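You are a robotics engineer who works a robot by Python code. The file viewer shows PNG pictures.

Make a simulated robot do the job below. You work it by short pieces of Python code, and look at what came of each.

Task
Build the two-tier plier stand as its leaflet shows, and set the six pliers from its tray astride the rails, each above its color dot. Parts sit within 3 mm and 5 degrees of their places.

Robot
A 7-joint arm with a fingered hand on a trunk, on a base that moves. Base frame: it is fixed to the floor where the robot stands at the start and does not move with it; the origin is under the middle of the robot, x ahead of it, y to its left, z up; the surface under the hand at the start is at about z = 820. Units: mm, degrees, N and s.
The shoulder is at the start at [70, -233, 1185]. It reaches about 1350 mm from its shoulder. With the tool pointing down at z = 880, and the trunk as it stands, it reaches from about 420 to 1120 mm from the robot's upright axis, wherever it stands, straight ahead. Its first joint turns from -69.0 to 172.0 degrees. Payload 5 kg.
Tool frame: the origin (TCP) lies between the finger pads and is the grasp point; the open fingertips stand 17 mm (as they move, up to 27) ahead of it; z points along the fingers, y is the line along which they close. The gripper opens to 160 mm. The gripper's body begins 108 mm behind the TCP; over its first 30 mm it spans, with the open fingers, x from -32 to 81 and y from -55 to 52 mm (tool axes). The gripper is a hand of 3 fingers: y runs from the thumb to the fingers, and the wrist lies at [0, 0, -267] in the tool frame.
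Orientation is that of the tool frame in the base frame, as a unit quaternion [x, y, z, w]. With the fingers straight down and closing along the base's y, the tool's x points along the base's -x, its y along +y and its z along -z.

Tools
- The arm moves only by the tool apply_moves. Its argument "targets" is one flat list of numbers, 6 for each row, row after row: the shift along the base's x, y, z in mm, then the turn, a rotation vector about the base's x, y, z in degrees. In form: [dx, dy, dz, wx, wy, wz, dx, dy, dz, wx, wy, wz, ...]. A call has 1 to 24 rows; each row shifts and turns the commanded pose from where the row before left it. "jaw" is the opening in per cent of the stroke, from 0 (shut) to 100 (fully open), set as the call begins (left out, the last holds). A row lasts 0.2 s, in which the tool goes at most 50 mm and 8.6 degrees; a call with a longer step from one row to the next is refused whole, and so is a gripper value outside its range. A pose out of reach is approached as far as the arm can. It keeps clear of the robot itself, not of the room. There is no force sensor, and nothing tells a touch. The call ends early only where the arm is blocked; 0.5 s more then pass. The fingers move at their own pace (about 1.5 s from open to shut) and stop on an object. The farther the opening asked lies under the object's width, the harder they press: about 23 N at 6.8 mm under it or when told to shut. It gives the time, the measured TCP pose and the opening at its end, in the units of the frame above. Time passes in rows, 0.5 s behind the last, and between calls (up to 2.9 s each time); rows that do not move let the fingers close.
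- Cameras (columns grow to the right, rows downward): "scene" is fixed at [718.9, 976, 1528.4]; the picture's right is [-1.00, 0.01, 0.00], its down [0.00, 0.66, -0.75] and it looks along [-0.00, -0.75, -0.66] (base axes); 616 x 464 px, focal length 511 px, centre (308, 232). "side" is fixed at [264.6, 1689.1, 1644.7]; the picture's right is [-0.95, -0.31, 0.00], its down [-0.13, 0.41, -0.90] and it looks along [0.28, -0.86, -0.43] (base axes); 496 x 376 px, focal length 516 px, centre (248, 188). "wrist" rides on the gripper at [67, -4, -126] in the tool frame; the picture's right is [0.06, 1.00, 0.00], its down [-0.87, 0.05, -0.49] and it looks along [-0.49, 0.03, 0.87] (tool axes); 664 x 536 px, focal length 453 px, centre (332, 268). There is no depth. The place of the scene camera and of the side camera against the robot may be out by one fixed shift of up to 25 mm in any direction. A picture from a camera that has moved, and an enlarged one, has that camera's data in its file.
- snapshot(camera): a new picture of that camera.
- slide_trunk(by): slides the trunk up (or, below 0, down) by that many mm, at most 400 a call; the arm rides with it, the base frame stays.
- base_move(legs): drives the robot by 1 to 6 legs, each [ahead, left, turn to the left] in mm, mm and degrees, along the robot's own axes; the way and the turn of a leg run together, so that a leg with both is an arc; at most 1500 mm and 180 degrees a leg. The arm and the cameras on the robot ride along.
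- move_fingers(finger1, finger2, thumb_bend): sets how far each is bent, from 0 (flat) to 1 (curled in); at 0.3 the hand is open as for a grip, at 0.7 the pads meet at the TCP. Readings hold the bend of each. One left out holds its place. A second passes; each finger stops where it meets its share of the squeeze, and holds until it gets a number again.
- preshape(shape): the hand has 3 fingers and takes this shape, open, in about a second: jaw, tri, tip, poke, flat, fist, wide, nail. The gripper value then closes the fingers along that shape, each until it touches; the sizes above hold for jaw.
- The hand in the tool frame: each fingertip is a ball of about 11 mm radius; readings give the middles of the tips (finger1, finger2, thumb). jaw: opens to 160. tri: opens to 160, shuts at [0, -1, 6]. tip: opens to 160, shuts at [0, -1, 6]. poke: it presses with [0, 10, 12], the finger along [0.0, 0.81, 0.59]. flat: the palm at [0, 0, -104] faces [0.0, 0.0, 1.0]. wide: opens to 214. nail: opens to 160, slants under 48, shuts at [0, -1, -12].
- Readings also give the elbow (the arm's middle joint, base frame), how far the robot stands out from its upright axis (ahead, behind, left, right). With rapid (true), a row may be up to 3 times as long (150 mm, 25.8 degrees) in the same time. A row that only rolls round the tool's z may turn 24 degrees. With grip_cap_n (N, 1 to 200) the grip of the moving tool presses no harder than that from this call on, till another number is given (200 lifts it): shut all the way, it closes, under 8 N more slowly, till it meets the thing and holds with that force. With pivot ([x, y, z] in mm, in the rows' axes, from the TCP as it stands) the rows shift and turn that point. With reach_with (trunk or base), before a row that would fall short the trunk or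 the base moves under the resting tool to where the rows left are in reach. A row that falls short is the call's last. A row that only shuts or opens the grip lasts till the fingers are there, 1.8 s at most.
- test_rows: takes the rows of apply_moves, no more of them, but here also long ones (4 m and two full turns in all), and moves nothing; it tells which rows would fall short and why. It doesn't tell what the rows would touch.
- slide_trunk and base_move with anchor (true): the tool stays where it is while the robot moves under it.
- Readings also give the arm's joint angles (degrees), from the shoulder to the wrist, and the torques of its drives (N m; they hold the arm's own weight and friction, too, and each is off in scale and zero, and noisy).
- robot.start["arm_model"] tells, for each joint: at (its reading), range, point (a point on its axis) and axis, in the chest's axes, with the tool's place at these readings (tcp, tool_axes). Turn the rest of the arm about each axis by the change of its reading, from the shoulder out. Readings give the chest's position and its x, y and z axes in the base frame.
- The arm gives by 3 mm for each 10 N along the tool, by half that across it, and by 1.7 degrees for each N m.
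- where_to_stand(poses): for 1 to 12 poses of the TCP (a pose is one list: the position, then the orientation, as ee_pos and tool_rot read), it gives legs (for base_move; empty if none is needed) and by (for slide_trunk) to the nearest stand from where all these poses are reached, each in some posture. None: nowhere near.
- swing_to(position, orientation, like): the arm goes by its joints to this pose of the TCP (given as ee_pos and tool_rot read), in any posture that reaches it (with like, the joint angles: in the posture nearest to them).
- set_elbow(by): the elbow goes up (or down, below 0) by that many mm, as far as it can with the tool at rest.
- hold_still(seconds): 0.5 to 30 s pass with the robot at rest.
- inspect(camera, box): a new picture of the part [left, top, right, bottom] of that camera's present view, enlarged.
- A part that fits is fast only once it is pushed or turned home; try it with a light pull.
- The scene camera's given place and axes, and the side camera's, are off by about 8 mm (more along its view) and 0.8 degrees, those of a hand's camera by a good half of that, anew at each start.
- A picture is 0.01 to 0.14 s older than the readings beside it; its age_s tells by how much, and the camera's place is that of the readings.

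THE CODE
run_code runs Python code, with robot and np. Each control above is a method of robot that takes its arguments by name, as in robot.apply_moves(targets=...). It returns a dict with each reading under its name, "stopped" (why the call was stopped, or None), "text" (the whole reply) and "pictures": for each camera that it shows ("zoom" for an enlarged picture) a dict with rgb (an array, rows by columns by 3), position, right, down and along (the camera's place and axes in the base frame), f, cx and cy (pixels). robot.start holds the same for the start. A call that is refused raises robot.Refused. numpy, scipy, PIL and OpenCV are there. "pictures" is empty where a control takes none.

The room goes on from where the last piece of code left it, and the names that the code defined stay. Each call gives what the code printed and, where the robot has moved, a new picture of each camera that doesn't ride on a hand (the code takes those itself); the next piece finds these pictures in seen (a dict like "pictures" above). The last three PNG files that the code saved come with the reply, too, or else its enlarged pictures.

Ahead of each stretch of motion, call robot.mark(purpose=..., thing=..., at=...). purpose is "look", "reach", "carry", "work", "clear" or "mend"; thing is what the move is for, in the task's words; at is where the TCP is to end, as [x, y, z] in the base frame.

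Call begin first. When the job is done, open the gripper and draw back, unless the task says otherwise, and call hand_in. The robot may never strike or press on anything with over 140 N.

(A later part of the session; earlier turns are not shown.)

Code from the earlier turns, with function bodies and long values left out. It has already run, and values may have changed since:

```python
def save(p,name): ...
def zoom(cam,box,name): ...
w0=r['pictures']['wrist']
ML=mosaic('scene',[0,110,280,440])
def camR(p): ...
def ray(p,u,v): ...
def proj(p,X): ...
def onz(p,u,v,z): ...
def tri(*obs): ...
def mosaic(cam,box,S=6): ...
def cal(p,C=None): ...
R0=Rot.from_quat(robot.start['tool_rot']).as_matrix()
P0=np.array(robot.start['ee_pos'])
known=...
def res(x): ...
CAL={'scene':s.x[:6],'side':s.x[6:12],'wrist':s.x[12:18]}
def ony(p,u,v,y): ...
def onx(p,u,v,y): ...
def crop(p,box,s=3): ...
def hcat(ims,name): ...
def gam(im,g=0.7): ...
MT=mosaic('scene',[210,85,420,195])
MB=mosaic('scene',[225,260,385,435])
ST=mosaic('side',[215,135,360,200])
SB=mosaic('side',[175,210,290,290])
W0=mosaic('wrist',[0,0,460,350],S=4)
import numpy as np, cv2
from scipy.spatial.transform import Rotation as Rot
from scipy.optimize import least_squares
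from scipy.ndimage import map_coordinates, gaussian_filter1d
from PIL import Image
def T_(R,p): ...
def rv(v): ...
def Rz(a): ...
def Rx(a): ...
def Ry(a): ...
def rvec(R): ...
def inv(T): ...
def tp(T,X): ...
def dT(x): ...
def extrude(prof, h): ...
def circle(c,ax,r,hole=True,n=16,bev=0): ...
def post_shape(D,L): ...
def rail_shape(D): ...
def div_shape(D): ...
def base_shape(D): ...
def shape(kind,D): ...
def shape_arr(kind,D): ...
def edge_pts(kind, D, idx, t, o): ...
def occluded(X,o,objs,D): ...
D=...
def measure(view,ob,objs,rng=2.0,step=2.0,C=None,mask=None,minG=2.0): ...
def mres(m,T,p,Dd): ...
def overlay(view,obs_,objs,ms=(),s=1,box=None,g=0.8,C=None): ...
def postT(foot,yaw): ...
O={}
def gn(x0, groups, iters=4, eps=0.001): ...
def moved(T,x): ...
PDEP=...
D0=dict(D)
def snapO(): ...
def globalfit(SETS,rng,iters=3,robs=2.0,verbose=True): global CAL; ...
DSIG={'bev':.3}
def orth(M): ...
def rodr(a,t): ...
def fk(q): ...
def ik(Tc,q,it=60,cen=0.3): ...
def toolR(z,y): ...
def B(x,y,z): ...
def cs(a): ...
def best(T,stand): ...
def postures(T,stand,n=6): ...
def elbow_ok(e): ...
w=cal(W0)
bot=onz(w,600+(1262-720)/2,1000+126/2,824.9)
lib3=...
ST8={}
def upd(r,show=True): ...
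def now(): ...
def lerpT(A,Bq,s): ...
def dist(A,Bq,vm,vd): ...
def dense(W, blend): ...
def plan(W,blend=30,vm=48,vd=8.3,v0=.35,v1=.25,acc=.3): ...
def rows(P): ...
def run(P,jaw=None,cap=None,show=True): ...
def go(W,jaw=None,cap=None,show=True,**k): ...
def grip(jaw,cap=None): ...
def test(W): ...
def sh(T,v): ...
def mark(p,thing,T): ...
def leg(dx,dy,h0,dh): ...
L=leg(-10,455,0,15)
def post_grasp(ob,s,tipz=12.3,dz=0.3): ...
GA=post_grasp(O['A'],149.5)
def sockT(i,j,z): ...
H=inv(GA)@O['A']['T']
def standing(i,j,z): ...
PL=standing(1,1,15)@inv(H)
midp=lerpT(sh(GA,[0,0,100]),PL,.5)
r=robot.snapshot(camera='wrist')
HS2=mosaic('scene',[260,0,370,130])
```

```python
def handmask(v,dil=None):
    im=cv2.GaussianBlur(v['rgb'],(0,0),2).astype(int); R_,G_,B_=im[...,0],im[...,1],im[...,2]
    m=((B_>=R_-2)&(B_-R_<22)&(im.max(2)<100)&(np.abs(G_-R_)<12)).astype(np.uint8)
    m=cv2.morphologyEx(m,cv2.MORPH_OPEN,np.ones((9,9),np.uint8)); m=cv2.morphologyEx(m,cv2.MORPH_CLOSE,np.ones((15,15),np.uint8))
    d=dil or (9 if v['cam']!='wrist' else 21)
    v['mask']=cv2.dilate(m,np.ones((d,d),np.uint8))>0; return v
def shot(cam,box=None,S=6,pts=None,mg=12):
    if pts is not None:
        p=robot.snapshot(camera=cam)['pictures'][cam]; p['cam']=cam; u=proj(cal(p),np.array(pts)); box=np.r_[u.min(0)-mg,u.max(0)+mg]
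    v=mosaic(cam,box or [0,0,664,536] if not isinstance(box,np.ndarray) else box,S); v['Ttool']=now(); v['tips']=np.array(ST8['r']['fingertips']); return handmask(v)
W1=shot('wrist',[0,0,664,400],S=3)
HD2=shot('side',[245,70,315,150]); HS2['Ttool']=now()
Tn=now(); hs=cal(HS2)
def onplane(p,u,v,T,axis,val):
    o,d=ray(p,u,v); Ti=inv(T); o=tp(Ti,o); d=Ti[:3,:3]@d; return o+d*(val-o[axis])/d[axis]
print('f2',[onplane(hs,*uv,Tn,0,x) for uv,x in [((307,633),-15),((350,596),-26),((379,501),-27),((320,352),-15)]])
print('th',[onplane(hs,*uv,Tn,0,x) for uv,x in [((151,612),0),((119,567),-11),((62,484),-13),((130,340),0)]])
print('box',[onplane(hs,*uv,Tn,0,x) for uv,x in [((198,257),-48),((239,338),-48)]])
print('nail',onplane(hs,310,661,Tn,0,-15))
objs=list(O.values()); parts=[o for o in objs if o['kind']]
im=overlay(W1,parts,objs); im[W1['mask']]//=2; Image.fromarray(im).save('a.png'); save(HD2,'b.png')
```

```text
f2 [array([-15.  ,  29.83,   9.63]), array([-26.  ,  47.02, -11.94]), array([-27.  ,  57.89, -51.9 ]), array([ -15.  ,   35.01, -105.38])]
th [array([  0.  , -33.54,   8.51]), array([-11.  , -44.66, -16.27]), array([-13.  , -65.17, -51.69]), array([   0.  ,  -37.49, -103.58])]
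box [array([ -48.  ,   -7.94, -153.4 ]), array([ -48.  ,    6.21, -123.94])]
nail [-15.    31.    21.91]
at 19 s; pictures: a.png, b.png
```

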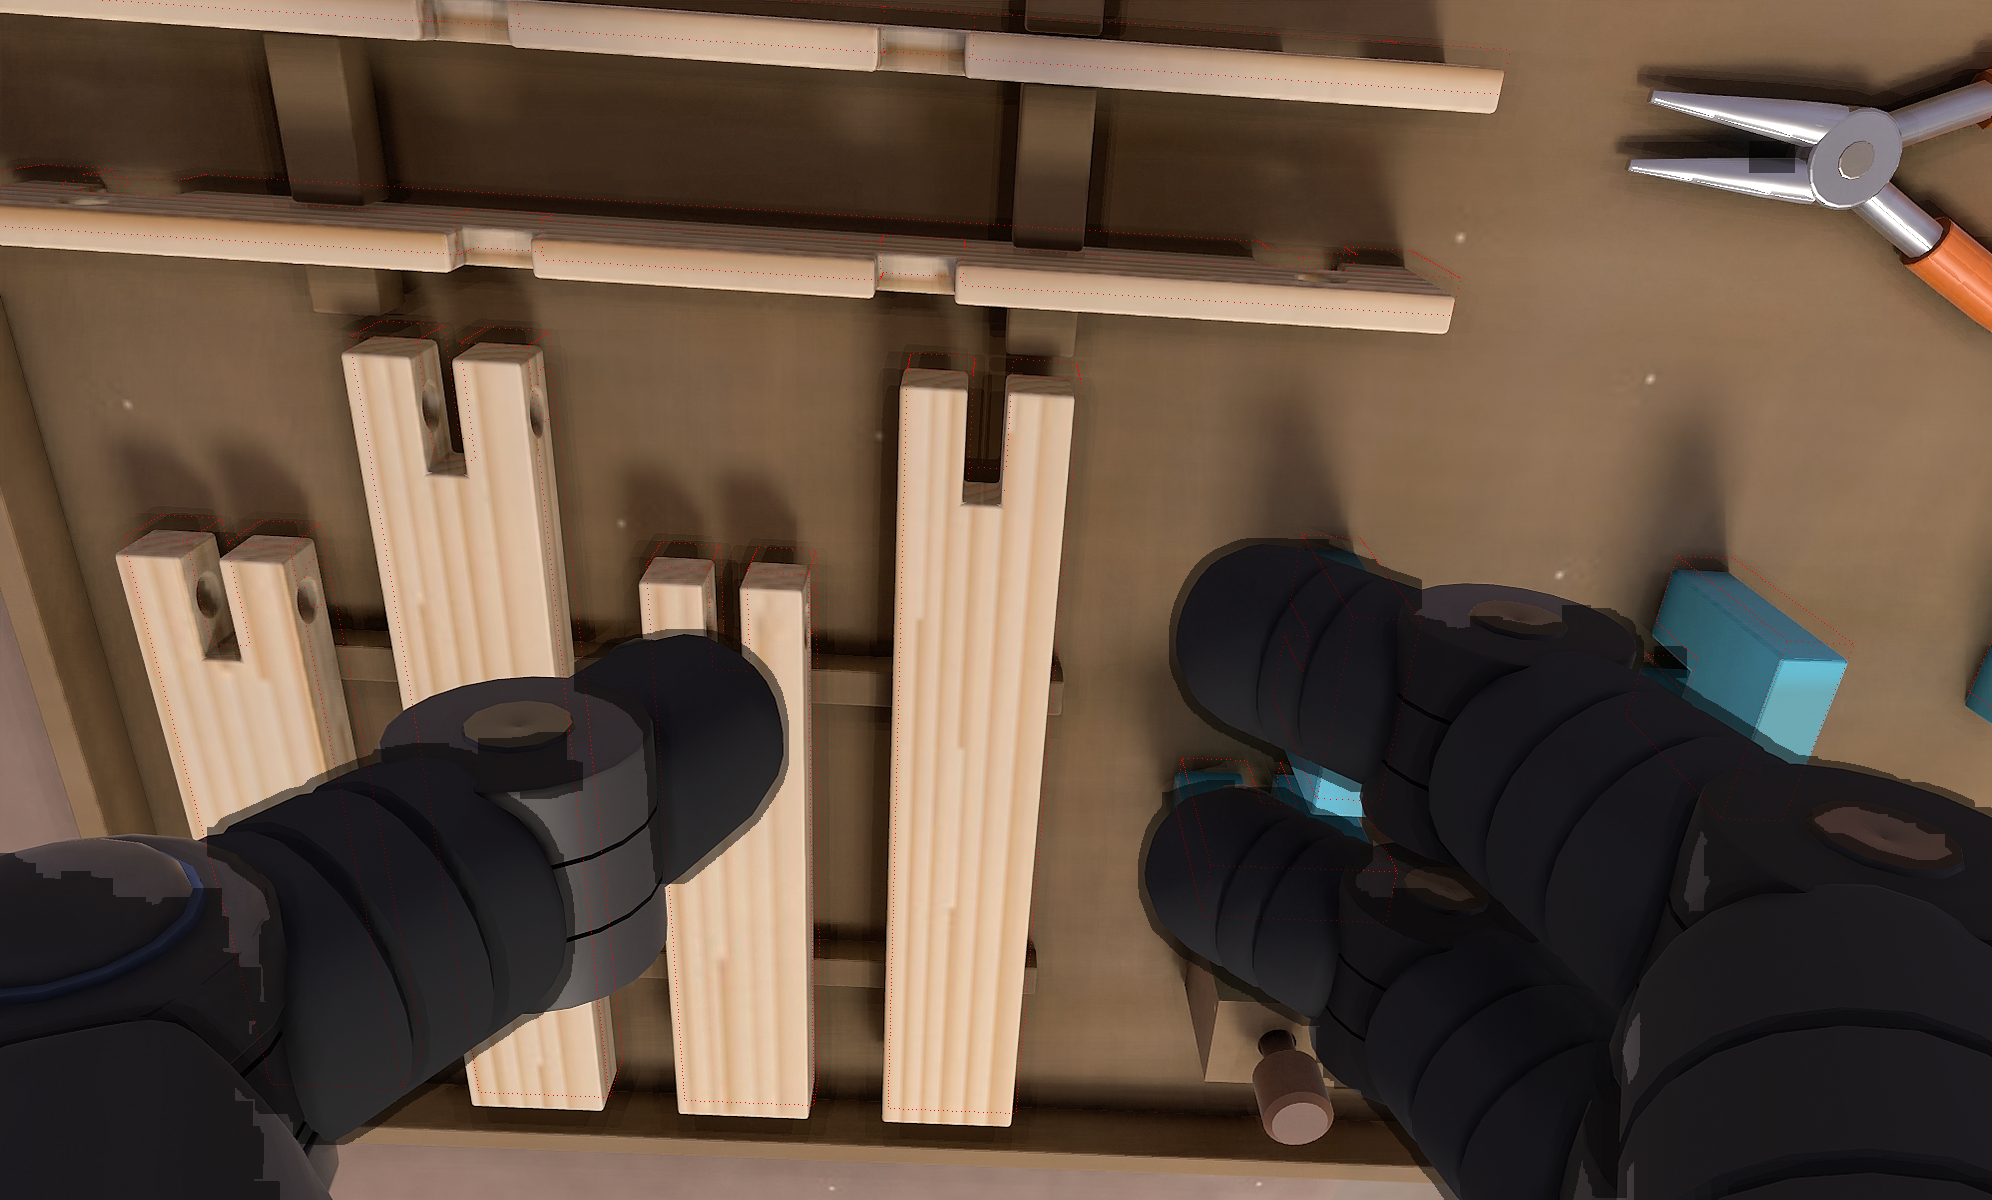

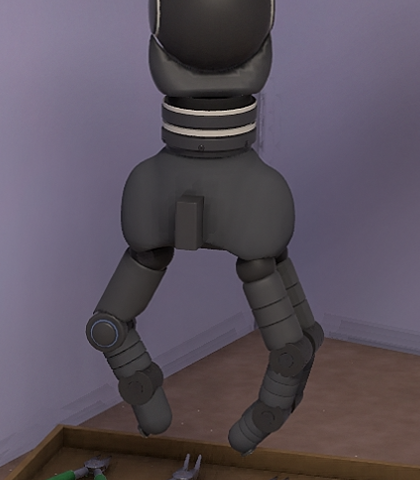

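```python
lib4=r'''
def fitview(view,obs_,objs,rngs=(5,3,1.5,.8),prior=(3,1),verbose=True):
    view.setdefault('dp',np.zeros(6))
    vv={k:view[k] for k in('position','right','down','along','f','cx','cy','cam')}
    for rg in rngs:
        ms=[m for m in(measure(view,o,objs,rng=rg) for o in obs_) if m is not None]
        def f(x):
            p=cal(dict(vv,dp=x)); return np.concatenate([mres(m,m['ob']['T'],p,D)/m['sig']/3 for m in ms])
        x,Cv=gn(view['dp'],[(f,list(range(6)),max(.7,rg)),(lambda x:x/np.repeat(prior,3),list(range(6)),0)],5); view['dp']=x
    if verbose: print('view dp',x,'n',len(f(x)),'med',np.median(np.abs(f(x)*3)).round(2))
    return x
def tipmeas(view,rng=3.0):
    p=cal(view); o=np.array(p['position']); T=view['Ttool']; out=[]; im=view['rgb'].astype(np.float32); H,W=im.shape[:2]
    for k,tip in enumerate(view['tips']):
        c=tp(T,tip); v=c-o; L=np.linalg.norm(v); v/=L; sg=1 if k==2 else -1
        dd=T[:3,:3]@np.array([0,sg*.55,.83]); outw=T[:3,:3]@np.array([0,-sg*.83,.55])
        e1=np.cross(v,[.3,.5,.8]);e1/=np.linalg.norm(e1);e2=np.cross(v,e1); sc=p['f']/L
        for a in np.linspace(0,2*np.pi,48,endpoint=False):
            n=np.cos(a)*e1+np.sin(a)*e2
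            if n@dd<0.05 or n@outw>0.0: continue
            u0=proj(p,c+n*(11-rng));u1=proj(p,c+n*(11+rng)); N=int(np.linalg.norm(u1-u0)*2)+1
            U=u0+(u1-u0)*np.linspace(0,1,N)[:,None]
            if U.min()<2 or U[:,0].max()>W-2 or U[:,1].max()>H-2: continue
            pr=np.stack([map_coordinates(im[...,ch],[U[:,1]-.5,U[:,0]-.5],order=1) for ch in range(3)],-1)
            G=np.linalg.norm(gaussian_filter1d(pr,2,axis=0,order=1),axis=1)*2; j=G.argmax()
            ins=pr[max(0,j-8)]
            if 2<j<N-3 and G[j]>4 and ins.max()<95 and abs(ins[0]-ins[2])<18: out.append((k,U[j]))
    return out
def tipres(view,tm,p,dtip,rad,Ttool):
    r=[]; R=camR(p)
    U=np.array([u for k,u in tm]); K=np.array([k for k,u in tm])
    d=np.c_[(U[:,0]-p['cx'])/p['f'],(U[:,1]-p['cy'])/p['f'],np.ones(len(U))]@R.T; d/=np.linalg.norm(d,axis=1)[:,None]
    c=tp(Ttool,view['tips']+dtip)[K]-p['position']
    return np.linalg.norm(np.cross(c,d),axis=1)-rad
'''
open('lib4.py','w').write(lib4); exec(lib4)
fitview(W1,parts,objs)
W1t=W1; W1t['tips']=np.array([[15,32.4,6],[-15,32.4,6],[0,-33.4,5.1]])
HS2['tips']=W1t['tips']; HD2['tips']=W1t['tips']
for v in (dict(W1,dp=np.zeros(6)),HS2,HD2):
    tm=tipmeas(v,4); p=cal(v)
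    for k in range(3):
        t_=[a for a in tm if a[0]==k]
        if len(t_)>5:
            f=lambda x: tipres(v,t_,p,x[:3],x[3],v['Ttool'])
            s=least_squares(lambda x:np.r_[f(x)/.15,x[:3]/5,(x[3]-11)/.3],[0,0,0,11],loss='cauchy'); print(v['cam'],k,len(t_),s.x,np.median(np.abs(f(s.x))))
```

```text
view dp [-0.72 -2.75 -1.95  0.07  0.07  0.04] n 1097 med 0.52
wrist 0 18 [-1.59 -2.23  5.66 10.74] 0.04097692479706527
wrist 1 16 [-0.65 -3.14  2.21 10.36] 0.06852887066174951
wrist 2 17 [ 3.07 -1.28 -5.14 11.15] 0.05944640745931551
scene 0 11 [-0.44 -1.71  1.3  10.88] 0.07965764229022554
scene 1 12 [-0.43 -1.6   1.37 10.86] 0.03545107189385277
scene 2 12 [-0.95 -0.86  0.83 11.15] 0.10922471517123622
side 0 10 [ 0.41  0.62 -1.43 11.1 ] 0.31845033096306263
side 1 11 [-0.63 -1.    1.46 10.88] 0.07598271764010534
side 2 12 [-0.91 -1.61  0.86 12.66] 0.054997767486320015
at 19 s; pictures: none, as the robot has not moved
```

```python
src=r'''
def tipcentres(v):
    v0={k:v[k] for k in v if k!='dp'}; tm=tipmeas(v0,4); p=cal(v0); out=[]
    for k in range(3):
        t_=[a for a in tm if a[0]==k]
        if len(t_)>8:
            f=lambda x: tipres(v0,t_,p,x[:3],x[3],v['Ttool'])
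            s=least_squares(lambda x:np.r_[f(x)/.15,x[:3]/3,(x[3]-10.9)/.2],[0,0,0,11],loss='cauchy')
            if np.median(np.abs(f(s.x)))<.13:
                vv={k_:v[k_] for k_ in('position','right','down','along','f','cx','cy','cam')}
                out.append((vv,tp(v['Ttool'],v['tips'][k]),proj(p,tp(v['Ttool'],v['tips'][k]+s.x[:3]))))
    return out
'''
exec(src); open('lib4.py','a').write(src)
known=known[:5]+tipcentres(W1)+tipcentres(HS2)+tipcentres(HD2); print(len(known))
import inspect as _i
gsrc=r'''
def globalfit(SETS,rng,iters=3,robs=2.0,verbose=True,dps=(.5,.12)):
    dk=[k for k in D if k not in('bb',)]
    ms=[]
    for views,names in SETS:
        objs=[O[n] for n in names]
        for v in views:
            for n in names:
                if O[n]['kind']:
                    m=measure(v,O[n],objs,rng=rng)
                    if m is not None and len(m['idx'])>5: m['name']=n; ms.append(m)
    on=sorted(set(m['name'] for m in ms)); wv=[]
    for m in ms:
        if m['view']['cam']=='wrist' and not any(m['view'] is a for a in wv): wv.append(m['view'])
    ci={'scene':0,'side':6,'wrist':12}; di={k:18+i for i,k in enumerate(dk)}; n0=18+len(dk)
    oi={n:n0+6*i for i,n in enumerate(on)}; n1=n0+6*len(on); vi={id(v):n1+6*i for i,v in enumerate(wv)}; n2=n1+6*len(wv)
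    x0=np.zeros(n2+2); x0[n2]=820; x0[n2+1]=824
    for c,i in ci.items(): x0[i:i+6]=CAL[c]
    for k,i in di.items(): x0[i]=D[k]
    for v in wv: x0[vi[id(v)]:vi[id(v)]+6]=v.get('dp',np.zeros(6))
    def mk(m):
        v=m['view'];c=v['cam'];n=m['name'];kd=m['ob']['kind'];T=m['ob']['T']
        dep=list(range(ci[c],ci[c]+6))+[di[k] for k in PDEP[kd]]+list(range(oi[n],oi[n]+6))
        if c=='wrist': dep+=list(range(vi[id(v)],vi[id(v)]+6))
        vv={k:v[k] for k in('position','right','down','along','f','cx','cy','cam')}
        wgt=np.sqrt(max(1,len(m['idx'])/30))
        def f(x):
            Dd=dict(D); Dd.update({k:x[di[k]] for k in PDEP[kd]})
            if c=='wrist': vv['dp']=x[vi[id(v)]:vi[id(v)]+6]
            return mres(m,moved(T,x[oi[n]:oi[n]+6]),cal(vv,{c:x[ci[c]:ci[c]+6]}),Dd)/m['sig']/wgt
        m['f']=f;m['w']=wgt
        return (f,dep,robs/wgt)
    G=[mk(m) for m in ms]
    sg=np.array([14]*3+[.6]*3+[14]*3+[.6]*3+[3]*3+[.35]*3)
    G.append((lambda x:x[:18]/sg,list(range(18)),0))
    G.append((lambda x:np.array([(x[di[k]]-D0[k])/DSIG.get(k,2.0) for k in dk]),list(di.values()),0))
    for v in wv:
        i=vi[id(v)]; G.append(((lambda x,i=i:x[i:i+6]/np.repeat(dps,3)),list(range(i,i+6)),0))
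    def kn(x):
        C={c:x[i:i+6] for c,i in ci.items()}
        return np.concatenate([(proj(cal(v,C),Xi)-uv)*np.linalg.norm(Xi-v['position'])/v['f']/1.2 for v,Xi,uv in known])
    G.append((kn,list(range(18)),3))
    for n in on:
        def pr(x,n=n):
            T=moved(O[n]['T'],x[oi[n]:oi[n]+6]); kd=O[n]['kind']; r=list(x[oi[n]:oi[n]+6]/20)
            if O[n].get('free'): return np.array(r)
            up=T[:3,1] if kd in('tall','short') else T[:3,2]
            if kd=='rail': r+=[np.degrees(up[0])/.02,np.degrees(up[1])/.5]
            else: r+=list(np.degrees(up[:2])/.02)
            if kd=='base': r.append((T[2,3]-x[di['bh']]-x[n2])/.1)
            elif kd in('rail','div'): r.append((T[2,3]-x[n2+1])/.05)
            else: r.append((T[2,3]-x[oi['A']+2]-O['A']['T'][2,3])/.05)
            return np.array(r)
        G.append((pr,sorted(set(list(range(oi[n],oi[n]+6))+[n2,n2+1,di['bh'],oi['A']+2])),0))
    G.append((lambda x:np.array([(x[n2]-820)/3,(x[n2+1]-x[n2]-4)/1.0]),[n2,n2+1],0))
    x,Cv=gn(x0,G,iters); sd=np.sqrt(np.diag(Cv))
    rr={c:np.concatenate([m['f'](x)*m['sig']*m['w'] for m in ms if m['view']['cam']==c]) for c in ci}
    for c,i in ci.items(): CAL[c]=x[i:i+6].copy()
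    for k,i in di.items(): D[k]=float(x[i])
    for n in on: O[n]['T']=moved(O[n]['T'],x[oi[n]:oi[n]+6])
    for v in wv: v['dp']=x[vi[id(v)]:vi[id(v)]+6].copy()
    if verbose:
        print({c:(len(r),round(float(np.median(np.abs(r))),3)) for c,r in rr.items()},'table,tray',x[n2:],sd[n2:])
        print(np.c_[x[:18].reshape(3,6),sd[:18].reshape(3,6)]); print({k:round(D[k],2) for k in dk})
        for n in on: print(n,O[n]['T'][:3,3],round(np.degrees(np.arctan2(O[n]['T'][1,0],O[n]['T'][0,0])),2),end='; ')
        print('\ndp',np.array([v['dp'] for v in wv]),'\ntips',np.round(kn(x)*1.2,1))
'''
exec(gsrc); open('lib4.py','a').write(gsrc)
handmask(W0)
SETS=[([MT,MB,ST,SB,W0,W1],list(O.keys()))]
globalfit(SETS,1.0,verbose=False,iters=4); globalfit(SETS,.8)
```

```text
12
{'scene': (1946, 0.062), 'side': (2052, 0.095), 'wrist': (2553, 0.042)} table,tray [823.25 827.51] [0.73 0.65]
[[ -3.84   8.22  -0.96   0.07  -0.5   -0.27   3.01   1.03   2.84   0.03   0.12   0.11]
 [-13.45   4.48   4.37   0.    -0.24   0.18   5.19   1.02   4.73   0.02   0.15   0.07]
 [  1.67  -1.45  -4.76  -0.34   0.1    0.37   0.53   0.45   0.65   0.08   0.11   0.16]]
{'pw': 29.64, 'pt': 13.41, 'ps': 6.85, 'pd': 19.88, 'pe': 9.73, 'hr': 4.39, 'L1': 166.51, 'L2': 128.8, 'rl': 237.73, 'rt': 5.86, 'rh': 29.08, 'pitch': 198.47, 'rnw': 14.99, 'rnd': 9.85, 'rq': 33.07, 'rmw': 12.89, 'rmd': 7.74, 'rhz': 19.98, 'dw': 35.55, 'dt': 11.79, 'dh': 43.14, 'ds': 7.2, 'dd': 18.32, 'bf': 79.37, 'bl': 258.04, 'bh': 27.17, 'row': 83.35, 'sw': 30.32, 'st': 14.38, 'dot': 65.51, 'dotr': 8.9, 'bev': 0.39}
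A [753.95  -3.75 842.15] -1.28; B [800.54  -4.8  842.16] -1.3; C [847.16  -5.83 842.15] -1.29; Dp [893.79  -6.89 842.15] -1.3; R1 [ 795.39 -189.24  827.5 ] -1.28; R2 [ 794.67 -221.01  827.53] -1.28; base [717.95 469.04 850.42] -15.9; d1 [ 682.88 -119.17  827.52] 88.78; d2 [689.16 -80.66 827.5 ] -0.5; d3 [ 607.5  -117.43  827.52] 88.75; d4 [ 536.79 -125.47  827.5 ] 89.24; 
dp [[-0.37 -0.23  0.58  0.    0.02 -0.05]
 [ 0.12  0.17 -0.63  0.03 -0.03 -0.01]] 
tips [ 0.4 -0.   0.3  0.2 -0.5  1.2 -0.5  1.6 -0.4 -0.3  1.2  0.4  1.3  0.4 -0.   0.2  0.7 -0.8  0.7 -0.8 -0.5 -0.5  0.9 -0.5]
at 19 s; pictures: none, as the robot has not moved
```

```python
def post_grasp(ob,s,tipz=5.8,dz=0.3):
    T=ob['T']; R=toolR(-T[:3,1],-T[:3,0]); return T_(R,tp(T,[-0.5,tipz+dz,s]))
ST8['cmd']=now()
GA=post_grasp(O['A'],149.0); print(GA[:3,3])
go([sh(GA,[.5,0,35]),GA],jaw=23.5,blend=15,vm=30,v1=.2)
print(ST8['r']['fingertips'])
W2=shot('wrist',[0,0,664,536],S=2); fitview(W2,parts,objs)
im=overlay(W2,parts,objs); Image.fromarray(im).save('a.png')
```

```text
[ 750.12 -152.7   848.22]
t 20.6 ee [749.1, -153.8, 847.2] gap 37.4 q [90, 76, -128, 85, -52, 3, -64] elbow [413, -236, 1473] stop None
  rows 7 off [-1.02 -1.1  -1.02] [ 0.31 -0.16  0.15]
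[[14.9, 29.9, 5.8], [-14.9, 29.1, 6.1], [-0.7, -30.8, 4.8]]
view dp [ 0.45 -0.53  2.73  0.01  0.02 -0.02] n 790 med 0.41
at 21 s; pictures: scene, side, a.png
```

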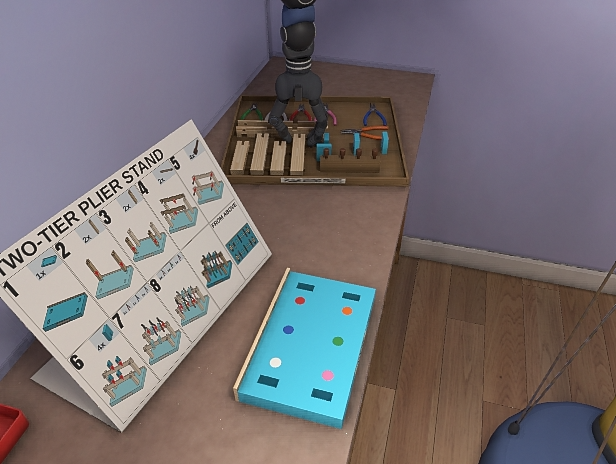

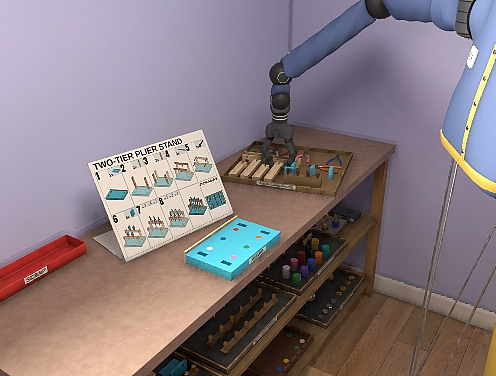

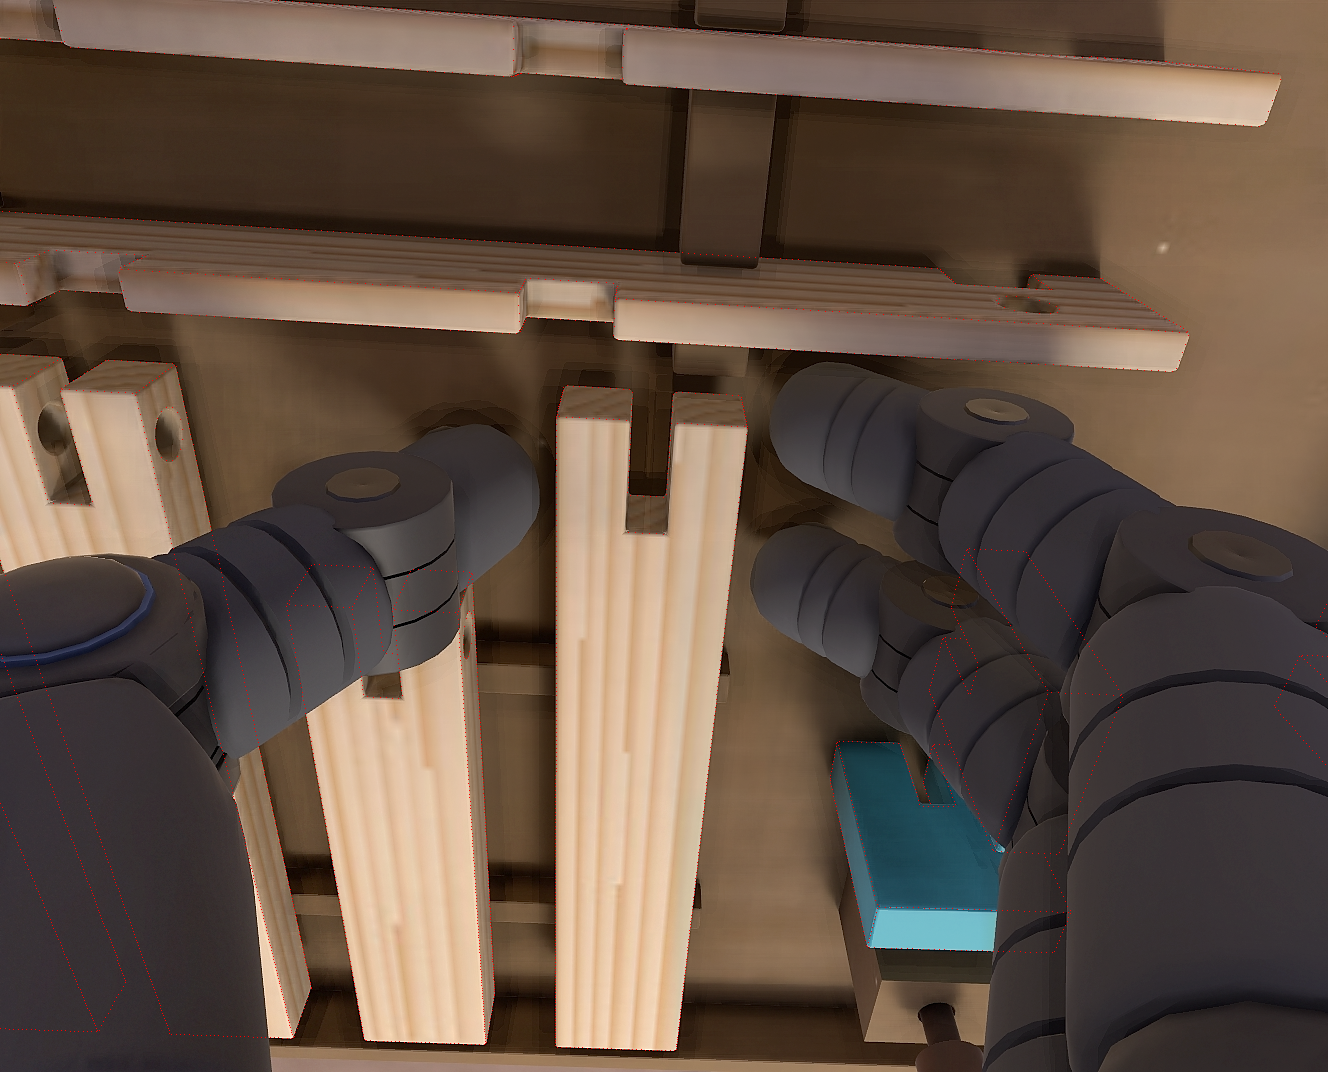

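```python
def handmask(v,dil=None):
    im=cv2.GaussianBlur(v['rgb'],(0,0),2).astype(int); R_,G_,B_=im[...,0],im[...,1],im[...,2]
    m=((B_>=R_-4)&(B_-R_<28)&(im.max(2)<115)&(np.abs(G_-R_)<12)).astype(np.uint8)
    m=cv2.morphologyEx(m,cv2.MORPH_OPEN,np.ones((9,9),np.uint8)); m=cv2.morphologyEx(m,cv2.MORPH_CLOSE,np.ones((15,15),np.uint8))
    d=dil or (9 if v['cam']!='wrist' else int(v['f']/453*6)|1)
    v['mask']=cv2.dilate(m,np.ones((d,d),np.uint8))>0; return v
handmask(W2)
HS3=shot('scene',[260,60,340,150]); HD3=shot('side',[250,110,310,175])
for v in(W2,HS3,HD3): v['tips']=np.array([[15,29.7,6],[-15,29.7,6],[0,-30.7,5.]])
known=known+tipcentres(W2)+tipcentres(HS3)+tipcentres(HD3)
SETS[0][0].append(W2)
globalfit(SETS,1.0,verbose=False,iters=4); globalfit(SETS,.8)
print(inv(moved(now(),W2['dp']))@O['A']['T'])
```

```text
{'scene': (1942, 0.064), 'side': (2040, 0.098), 'wrist': (3345, 0.043)} table,tray [822.37 826.48] [0.62 0.52]
[[ -4.3    9.93  -6.85   0.07  -0.47  -0.25   2.93   0.87   2.29   0.02   0.12   0.1 ]
 [-15.18   5.43  -5.45  -0.    -0.2    0.19   5.03   0.93   3.78   0.02   0.14   0.07]
 [  1.79  -1.46  -6.27  -0.36   0.09   0.41   0.45   0.38   0.52   0.07   0.1    0.15]]
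{'pw': 29.79, 'pt': 13.51, 'ps': 6.87, 'pd': 19.97, 'pe': 9.78, 'hr': 4.42, 'L1': 167.36, 'L2': 129.45, 'rl': 238.97, 'rt': 5.86, 'rh': 29.32, 'pitch': 199.44, 'rnw': 15.08, 'rnd': 9.91, 'rq': 33.24, 'rmw': 12.92, 'rmd': 7.8, 'rhz': 20.09, 'dw': 35.72, 'dt': 11.83, 'dh': 43.47, 'ds': 7.09, 'dd': 17.87, 'bf': 79.76, 'bl': 259.31, 'bh': 27.32, 'row': 83.75, 'sw': 30.46, 'st': 14.44, 'dot': 65.83, 'dotr': 8.94, 'bev': 0.41}
A [753.95  -3.19 841.27] -1.31; B [800.78  -4.26 841.28] -1.34; C [847.65  -5.33 841.26] -1.34; Dp [894.5   -6.45 841.26] -1.34; R1 [ 795.52 -189.65  826.48] -1.32; R2 [ 794.74 -221.58  826.5 ] -1.32; base [718.07 472.09 849.69] -15.94; d1 [ 682.46 -119.15  826.48] 88.72; d2 [688.8  -80.44 826.46] -0.48; d3 [ 606.7  -117.36  826.48] 88.69; d4 [ 535.62 -125.36  826.48] 89.21; 
dp [[-0.31 -0.05  0.36 -0.01  0.03 -0.05]
 [ 0.02  0.37 -1.62  0.02 -0.05 -0.01]
 [ 0.4  -0.36  1.18  0.01  0.02 -0.02]] 
tips [-0.1  0.   0.   0.3 -0.7  1.3 -0.5  1.8 -0.8  0.1  0.8  0.5  0.9  0.2  0.2  0.3  0.5 -1.   0.5 -1.1 -0.4 -0.8  0.7 -0.8  0.2  0.6  1.5  0.1 -0.3
 -0.1 -0.1  0.3]
[[   0.     -0.01    1.   -150.99]
 [  -1.     -0.      0.     -1.39]
 [   0.     -1.     -0.01    8.01]
 [   0.      0.      0.      1.  ]]
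at 21 s; pictures: 152_zoom.png, 154_zoom.png, 155_zoom.png
```

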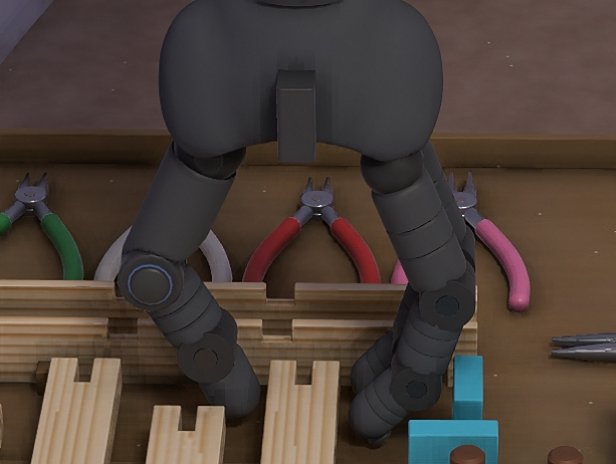

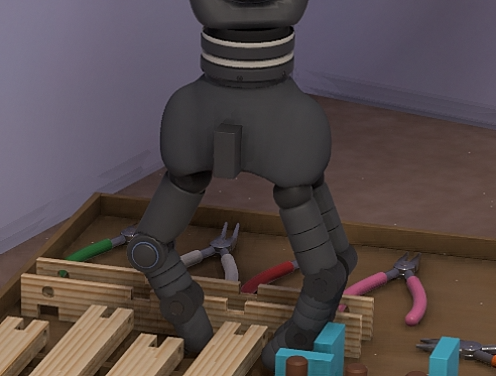

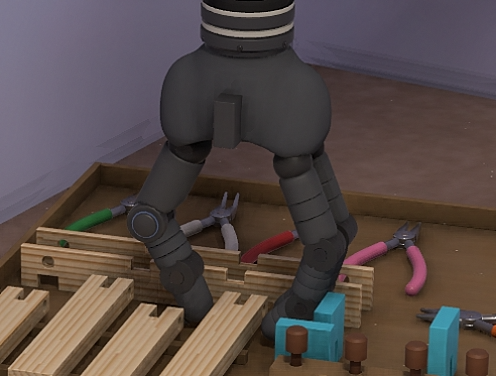

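```python
TM=inv(T_(R0,P0))@T_(camR(w0),w0['position']); print(TM)
def camtool(v): return T_(camR(v),v['position'])@inv(TM)
for v in(W1,W2): print(camtool(v)[:3,3],v['Ttool'][:3,3],rvec(camtool(v)[:3,:3]@v['Ttool'][:3,:3].T))
go([sh(ST8['cmd'],[.7,1.5,-1.8])])
grip(0)
def fitobj(ob,views,objs,rngs=(3,1.5,.8),prior=(3,2),verbose=True,extra=None):
    T0=ob['T'].copy(); c=tp(T0,ob.get('ctr',[0,0,0]))
    def Tx(x): return T_(rv(x[3:])@T0[:3,:3],c+rv(x[3:])@(T0[:3,3]-c)+x[:3])
    x=np.zeros(6)
    for rg in rngs:
        ms=[m for m in(measure(v,ob,objs,rng=rg) for v in views) if m is not None]; ps=[cal(m['view']) for m in ms]
        G=[((lambda x,m=m,p=p:mres(m,Tx(x),p,D)/m['sig']/np.sqrt(max(1,len(m['idx'])/30))),list(range(6)),max(2,3*rg)/np.sqrt(max(1,len(m['idx'])/30))) for m,p in zip(ms,ps)]
        G.append((lambda x:x/np.repeat(prior,3),list(range(6)),0))
        if extra: G.append((lambda x:extra(Tx(x)),list(range(6)),0))
        x,Cv=gn(x,G,5); ob['T']=Tx(x)
    if verbose: print('fit',x,'sd',np.sqrt(np.diag(Cv)),[(m['view']['cam'],len(m['idx']),round(float(np.median(np.abs(mres(m,ob['T'],p,D)))),2)) for m,p in zip(ms,ps)])
    return x
def shot(cam,box=None,S=6,pts=None,mg=12):
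    if pts is not None:
        p=robot.snapshot(camera=cam)['pictures'][cam]; p['cam']=cam; u=proj(cal(p),np.array(pts)); box=np.r_[u.min(0)-mg,u.max(0)+mg]
    if box is None: box=[0,0,664,536]
    v=mosaic(cam,box,S); v['Ttool']=camtool(robot.snapshot(camera='wrist')['pictures']['wrist']); v['tips']=np.array(ST8['r']['fingertips']); return handmask(v)
W3=shot('wrist',S=2); HA=dict(O['A'],T=O['A']['T'].copy(),ctr=[0,0,149]); others=[o for k,o in O.items() if k!='A']
fitview(W3,[o for o in others if o['kind']],objs)
fitobj(HA,[W3],others+[HA])
def truetool(v): return T_(rv(v.get('dp',np.zeros(6))[3:])@v['Ttool'][:3,:3],v['position']+v.get('dp',np.zeros(6))[:3]+rv(v.get('dp',np.zeros(6))[3:])@(v['Ttool'][:3,3]-v['position']))
H=inv(truetool(W3))@HA['T']; print(H, truetool(W3)[:3,3], ST8['cmd'][:3,3])
Image.fromarray(overlay(W3,[HA],others+[HA],box=[300,300,1000,1072])).save('a.png')
```

```text
[[   0.06   -0.87   -0.49   66.65]
 [   1.      0.05    0.03   -4.35]
 [  -0.     -0.49    0.87 -125.96]
 [   0.      0.      0.      1.  ]]
[ 751.13 -154.14  954.67] [ 750.9 -153.2  953.7] [-0.14 -0.14  0.01]
[ 749.54 -153.44  846.6 ] [ 749.1 -153.8  847.2] [-0.17 -0.19  0.  ]
t 21.2 ee [750.5, -150.9, 845.5] gap 37.4 q [87, 76, -124, 84, -52, 2, -65] elbow [417, -235, 1468] stop None
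  rows 1 off [-0.32  0.3  -0.92] [ 0.39 -0.08  0.15]
t 22.3 ee [750.8, -151.1, 845.8] gap 25.4 q [87, 76, -124, 84, -53, 2, -65] elbow [414, -238, 1468] stop None
  tips [[15.2, 22.7, 5.9], [-14.7, 22.9, 5.1], [0.1, -22.8, 4.1]] [0.64, 0.64, 0.64]
view dp [-0.35  0.9   1.23 -0.07 -0.08 -0.12] n 587 med 0.45
fit [ 0.12 -0.13  0.54 -0.14 -1.26  0.17] sd [0.03 0.11 0.26 0.09 0.24 0.02] [('wrist', 135, 0.03)]
[[   0.     -0.      1.   -148.7 ]
 [  -1.      0.02    0.      0.3 ]
 [  -0.02   -1.     -0.      4.71]
 [   0.      0.      0.      1.  ]] [ 750.95 -152.    845.75] [ 750.82 -151.2   846.42]
at 22 s; pictures: scene, side, a.png
```

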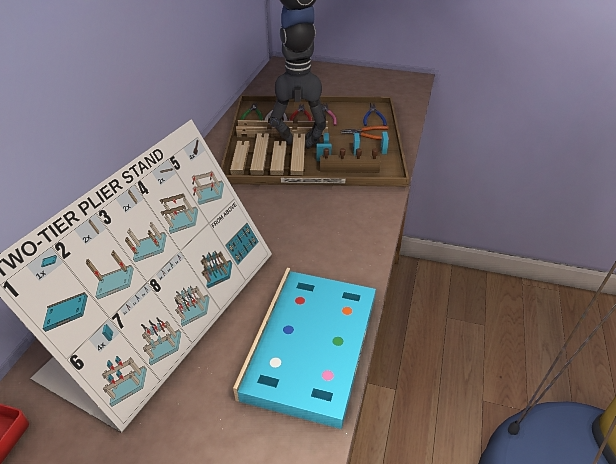

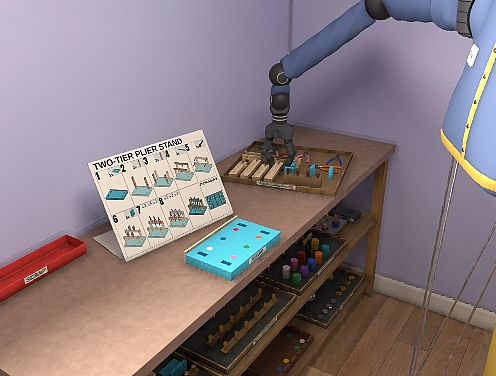

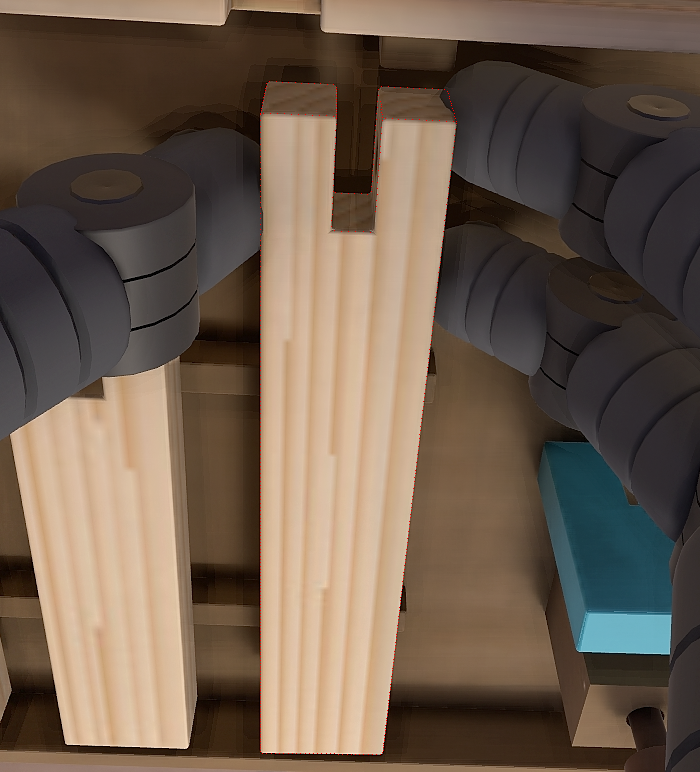

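```python
lib5=r'''
def hand_spheres(gap):
    y=gap/2+11; S=[]
    def chain(x,P,Rr):
        for i in range(len(P)-1):
            for s in np.linspace(0,1,5): S.append([x,*(np.array(P[i])*(1-s)+np.array(P[i+1])*s),Rr[i]*(1-s)+Rr[i+1]*s])
    k=(y-32.4)
    for x in(-15,15): chain(x,[(y,6),(48+k*.9,-14),(59+k*.6,-54),(36,-107)],[11,12,13.5,13.5])
    chain(0,[(-y-1,5),(-44-k*.9,-18),(-64-k*.6,-54),(-37,-106)],[11,12,14,15])
    nf=len(S)
    for x in(-15,15):
        for yy in(-35,-12,12,35):
            for z in(-124,-147): S.append([x,yy,z,20])
    for z in(-131,-141,-151): S.append([-41,0,z,8])
    S+= [[50,-2,-135,10],[67,-4,-132,18],[60,-2,-150,12],[0,0,-180,32],[0,0,-205,32],[0,0,-235,35],[0,0,-267,44]]
    return np.array(S,float),nf
def boxdist(P,ob):
    Bx=ob['boxes'] if 'boxes' in ob else shape_arr(ob['kind'],D)[1]
    Xl=tp(inv(ob['T']),P); d=np.full(len(P),1e9)
    for lo,hi in Bx:
        q=np.maximum(np.array(lo)-Xl,Xl-np.array(hi)); d=np.minimum(d,np.linalg.norm(np.maximum(q,0),axis=1)+np.minimum(q.max(1),0))
    return d
def objpts(ob):
    Bx=ob['boxes'] if 'boxes' in ob else shape_arr(ob['kind'],D)[1]; P=[]
    for lo,hi in Bx:
        ax=[np.linspace(l,h,max(2,int((h-l)/8)+1)) for l,h in zip(lo,hi)]; P.append(np.stack(np.meshgrid(*ax),-1).reshape(-1,3))
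    return np.concatenate(P)
def clear(P,gap,held=None,skip=(),thr=25,sub=3,pr=True):
    S,nf=hand_spheres(gap); out={}
    if held is not None: hp=tp(held[1],objpts(held[0]))
    Ts=[lerpT(P[i],P[i+1],s) for i in range(len(P)-1) for s in np.arange(sub)/sub]+[P[-1]]
    for i,T in enumerate(Ts):
        X=tp(T,S[:,:3]); Y=tp(T,hp) if held is not None else None
        for k,ob in {**W_,**ENV}.items():
            if k in skip: continue
            d=boxdist(X,ob)-S[:,3]; j=d.argmin()
            if d[j]<out.get(k,(thr,))[0]: out[k]=(round(float(d[j]),1),round(i/sub,1),np.round(S[j,:3]).astype(int).tolist())
            if Y is not None:
                d=boxdist(Y,ob).min()
                if d<out.get('held-'+k,(thr,))[0]: out['held-'+k]=(round(float(d),1),round(i/sub,1))
    if pr: print('clear',len(P)-1,out)
    return out
def testP(P):
    n=len(P)-1; idx=np.unique(np.round(np.linspace(0,n,min(n,24)+1)).astype(int)); R=rows([P[i] for i in idx])
    r=robot.test_rows(targets=[float(x) for a in R for x in a]); print(r['text'].split('\n')[0]); return r
'''
open('lib5.py','w').write(lib5); exec(lib5)
ml=cal(ML); sd=cal(dict(robot.start['pictures']['side'],cam='side'))
l0=onz(ml,1632,864,822.5); l1=onz(ml,731,1935,822.5); l2=tri((ml,1150,56),(sd,201,129))[0]; print(l0,l1,l2)
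u=(l1-l0)/np.linalg.norm(l1-l0); v=(l2-l0); v-=u*(u@v); hv=np.linalg.norm(v); v/=hv
ENV={'leaflet':dict(kind=None,T=T_(np.array([u,v,np.cross(u,v)]).T,l0),boxes=[([0,0,-2],[np.linalg.norm(l1-l0),hv,2])]),
 'table':dict(kind=None,T=T_(Rz(-15.9),[485,0,822.4]),boxes=[([0,-700,-40],[650,1500,0])]),
 'tray':dict(kind=None,T=T_(Rz(-1.32),[713,-190,826.5]),boxes=[([-222,-208,-4],[222,208,0]),([-222,-208,0],[-217,208,15]),([217,-208,0],[222,208,15]),([-222,-208,0],[222,-203,15]),([-222,203,0],[222,208,15])])}
mt=cal(MT); print([onz(mt,*uv,841.5) for uv in[(1092,71),(181,62),(1194,568)]],onz(cal(W0),1575,1362,841.5))
O['holder']['T']=T_(Rz(-1.3),[628.5,-39.5,826.4])
W_=snapO()      # the world as it now stands
TB=O['base']['T']; bb=TB[:3,0]; aa=TB[:3,1]
def turnpath(T0,T1,yaw,via,n=8):
    # yaw about the vertical, then what is left of the turn, both running together
    rest=rvec(T1[:3,:3]@(Rz(yaw)@T0[:3,:3]).T); out=[]
    pts=np.array([T0[:3,3]]+[np.array(v,float) for v in via]+[T1[:3,3]])
    for s in np.linspace(0,1,n+1):
        p=pts
        while len(p)>1: p=p[:-1]*(1-s)+p[1:]*s
        out.append(T_(rv(rest*s)@Rz(yaw*s)@T0[:3,:3],p[0]))
    return out
PL=standing(1,1,14)@inv(H); c=ST8['cmd']
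Wp=[c]+turnpath(sh(c,[0,0,70]),sh(PL,[0,0,30]),-194.6,[[660,-100,1080],[660,330,1100]])+[PL]
P=plan(Wp,blend=25); del W_['A']; clear(P,26,(HA,H)); testP(P)
```

```text
[798.56 251.17 822.5 ] [994.43 624.02 822.5 ] [ 927.36  198.1  1091.43]
[array([ 484.48, -390.58,  841.5 ]), array([ 927.29, -400.69,  841.5 ]), array([495.38,  23.59, 841.5 ])] [930.44  12.66 841.5 ]
clear 30 {'B': (7.7, 0.0, [0, -28, -1]), 'held-B': (17.0, 0.7), 'R1': (7.6, 0.0, [15, 36, -9]), 'held-R1': (15.7, 1.0), 'd1': (6.3, 0.0, [-15, 47, -34]), 'table': (7.0, 0.0, [15, 24, 6]), 'held-table': (12.3, 0.0), 'tray': (2.9, 0.0, [15, 24, 6]), 'held-tray': (8.2, 0.0), 'held-base': (15.0, 30.0)}
every row is in reach
at 22 s; pictures: scene, side
```

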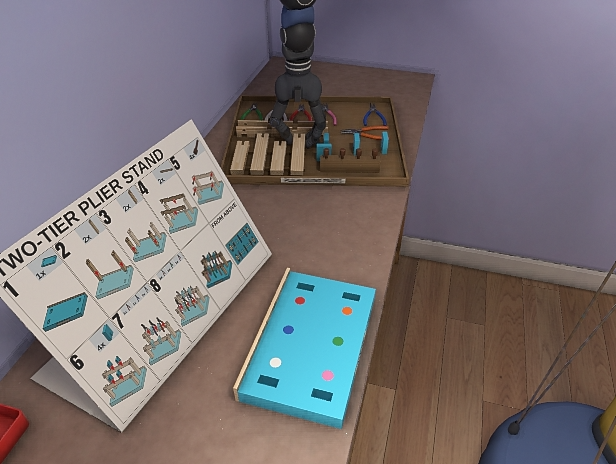

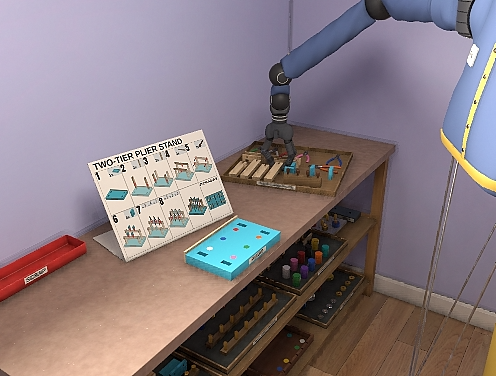

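```python
ENV['tray']['T']=T_(Rz(-1.32),[710.6,-189,826.5])
def heldfit(ob,H,S=2,show=None,others=None,prior=(2,3),box=None,rngs=(3,1.5,.8)):
    v=shot('wrist',box,S=S); ob['T']=v['Ttool']@H
    fitobj(ob,[v],[ob],prior=prior,rngs=rngs); H2=inv(v['Ttool'])@ob['T']
    print('in hand: moved',tp(H2,ob['ctr'])-tp(H,ob['ctr']),'turned',rvec(H2[:3,:3]@H[:3,:3].T)); return H2,v
mark('carry','tall post',standing(1,1,-22)@inv(H))
run(P[:7])
H2,v=heldfit(HA,H,box=[200,100,480,536])
ok=np.linalg.norm(rvec(H2[:3,:3]@H[:3,:3].T))<2.5
if ok: run(P[6:])
r=robot.snapshot(camera='wrist'); save(r['pictures']['wrist'],'a.png')
```

```text
t 24.0 ee [717.7, -106.8, 977.2] gap 25.1 q [91, 89, -112, 97, -62, 7, -38] elbow [305, -285, 1485] stop None
  rows 6 off [-0.47 -0.46  0.15] [-0.26 -0.21 -0.13]
fit [ 0.38  0.9  -1.09 -0.31  0.24  0.21] sd [0.09 0.19 0.28 0.16 0.24 0.07] [('wrist', 129, 0.11)]
in hand: moved [-0.72  0.06  1.28] turned [-0.1   0.39 -0.18]
t 29.4 ee [784.5, 551.4, 1011.6] gap 24.9 q [62, 52, -112, 98, 35, 16, 156] elbow [539, -83, 1306] stop None
  rows 24 off [ 0.22 -1.37 -0.8 ] [-0.05 -0.32  0.22]
at 29 s; pictures: scene, side, a.png
```

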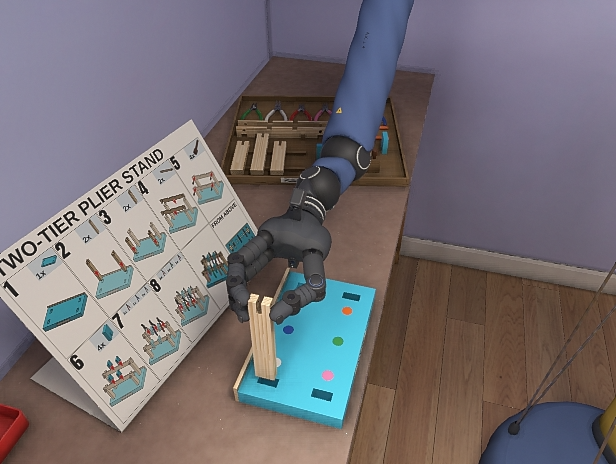

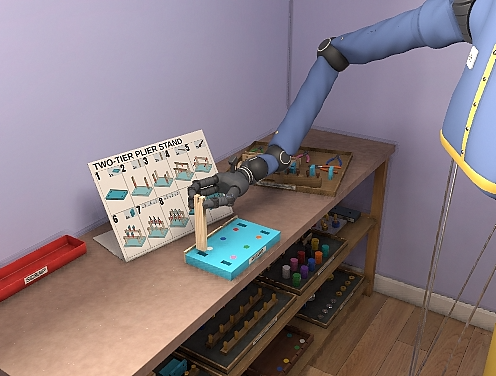

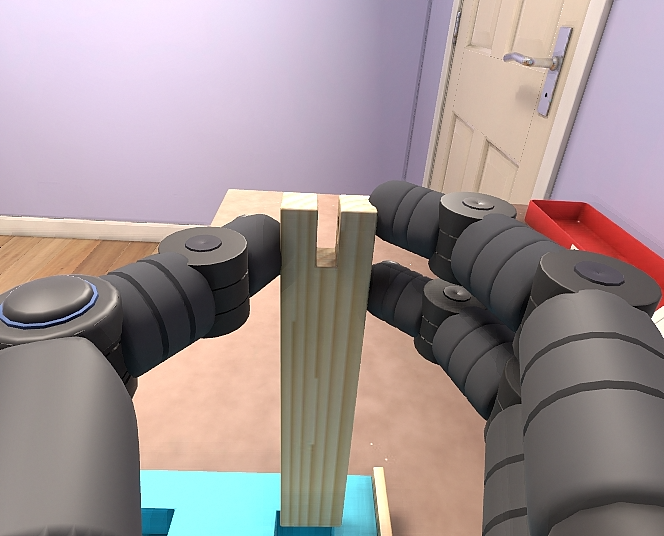

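```python
src=r'''
def fitjoint(free,fixed,views,occl=(),rngs=(3,1.5,.8,.6),priors=None,dpp=(1.5,.4),verbose=True):
    # free: objects whose pose is sought; wrist views get a pose correction too
    objs=list(free)+list(fixed)+list(occl); T0=[o['T'].copy() for o in free]; cs_=[tp(o['T'],o.get('ctr',[0,0,0])) for o in free]
    wv=[v for v in views if v['cam']=='wrist']; n=6*len(free); x=np.zeros(n+6*len(wv))
    for j,v in enumerate(wv): x[n+6*j:n+6*j+6]=v.get('dp',np.zeros(6))
    def Tx(i,x):
        y=x[6*i:6*i+6]; R=rv(y[3:]); return T_(R@T0[i][:3,:3],cs_[i]+R@(T0[i][:3,3]-cs_[i])+y[:3])
    sg=np.concatenate([np.repeat((priors or [(3,2)]*len(free))[i],3) if len((priors or [(3,2)]*len(free))[i])==2 else np.array(priors[i]) for i in range(len(free))]+[np.repeat(dpp,3)]*len(wv))
    for rg in rngs:
        G=[];info=[]
        for v in views:
            vv={k:v[k] for k in('position','right','down','along','f','cx','cy','cam')}
            j=[a is v for a in wv].index(True) if v['cam']=='wrist' else None
            for i,o in enumerate(list(free)+list(fixed)):
                if not o['kind'] or (i>=len(free) and j is None): continue
                m=measure(v,o,objs,rng=rg)
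                if m is None or len(m['idx'])<4: continue
                dep=(list(range(6*i,6*i+6)) if i<len(free) else [])+(list(range(n+6*j,n+6*j+6)) if j is not None else [])
                wg=np.sqrt(max(1,len(m['idx'])/30)); p0=cal(vv)
                def f(x,m=m,i=i,j=j,vv=vv,wg=wg,p0=p0,o=o):
                    p=p0 if j is None else cal(dict(vv,dp=x[n+6*j:n+6*j+6]))
                    return mres(m,Tx(i,x) if i<len(free) else o['T'],p,D)/m['sig']/wg
                G.append((f,dep,max(2,3*rg)/wg)); info.append((v['cam'],o['kind'],m,f,wg))
        G.append((lambda x:x/sg,list(range(len(x))),0))
        x,Cv=gn(x,G,4)
        for i,o in enumerate(free): o['T']=Tx(i,x)
        for j,v in enumerate(wv): v['dp']=x[n+6*j:n+6*j+6].copy()
    if verbose:
        print(np.c_[x.reshape(-1,6),np.sqrt(np.diag(Cv)).reshape(-1,6)])
        print([(c[:2],k,len(m['idx']),round(float(np.median(np.abs(f(x)*m['sig']*wg))),2)) for c,k,m,f,wg in info])
def corners(ob):
    Bx=shape_arr(ob['kind'],D)[1]; lo=Bx[:,0].min(0);hi=Bx[:,1].max(0)
    return tp(ob['T'],np.array([[x,y,z] for x in(lo[0],hi[0]) for y in(lo[1],hi[1]) for z in(lo[2],hi[2])]))
def handocc(v):
    S,nf=hand_spheres(ST8['r']['finger_gap']); p=cal(v); m=np.zeros(v['rgb'].shape[:2],np.uint8); return m
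def views3(ob,extra=(),Sw=3,wbox=None):
    pts=np.r_[corners(ob),np.array(extra).reshape(-1,3)]
    return [shot('scene',pts=pts),shot('side',pts=pts),shot('wrist',wbox,S=Sw)]
def showfit(vs,obs_,objs,ctr,half=30,px=440,name='a.png'):
    ims=[]
    for v in vs:
        p=cal(v); u=proj(p,ctr); k=p['f']/((ctr-p['position'])@camR(p)[:,2]); h=half*k
        Hh,Ww=v['rgb'].shape[:2]; b=[max(0,u[0]-h),max(0,u[1]-h),min(Ww,u[0]+h),min(Hh,u[1]+h)]
        if b[2]-b[0]<10 or b[3]-b[1]<10: continue
        ims.append(overlay(v,obs_,objs,s=px/(2*h),box=b))
    hcat(ims,name)
def rel(Tgoal,T,pt=(0,0,0)):
    Bq=W_['base']['T'][:3,:3]; d=Bq.T@(tp(T,pt)-tp(Tgoal,pt)); a=Bq.T@rvec(T[:3,:3]@Tgoal[:3,:3].T); print('from its place (back,left,up):',d,'turn',a); return d,a
'''
exec(src); open('lib5.py','a').write(src)
def sockT(i,j,z): return W_['base']['T']@T_(np.eye(3),[i*D['row']/2,j*D['pitch']/2,z])
def B(x,y,z): return tp(W_['base']['T'],[x,y,z])
H=H2; HA['T']=ST8['cmd']@H; HA['ctr']=[0,0,0]
vs=views3(HA,[B(20,125,0),B(80,125,0),B(20,80,0)],wbox=[100,170,420,536])
fitjoint([HA],[W_['base']],vs,rngs=(4,2,1,.6))
rel(standing(1,1,0),HA['T'])
showfit(vs,[HA,W_['base']],[HA,W_['base']],B(42,100,8))
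```

```text
[[ 1.2  -4.54 -0.03 -0.12 -0.18  0.81  0.04  0.06  0.08  0.04  0.02  0.15]
 [ 1.34 -2.37  0.52  0.   -0.07 -0.04  0.15  0.34  0.19  0.07  0.03  0.04]]
[('sc', 'tall', 179, 0.03), ('si', 'tall', 175, 0.11), ('wr', 'tall', 143, 0.03), ('wr', 'base', 35, 0.02)]
from its place (back,left,up): [ 2.96 -1.75 13.25] turn [ 0.33 -0.38  0.71]
at 29 s; pictures: a.png
```

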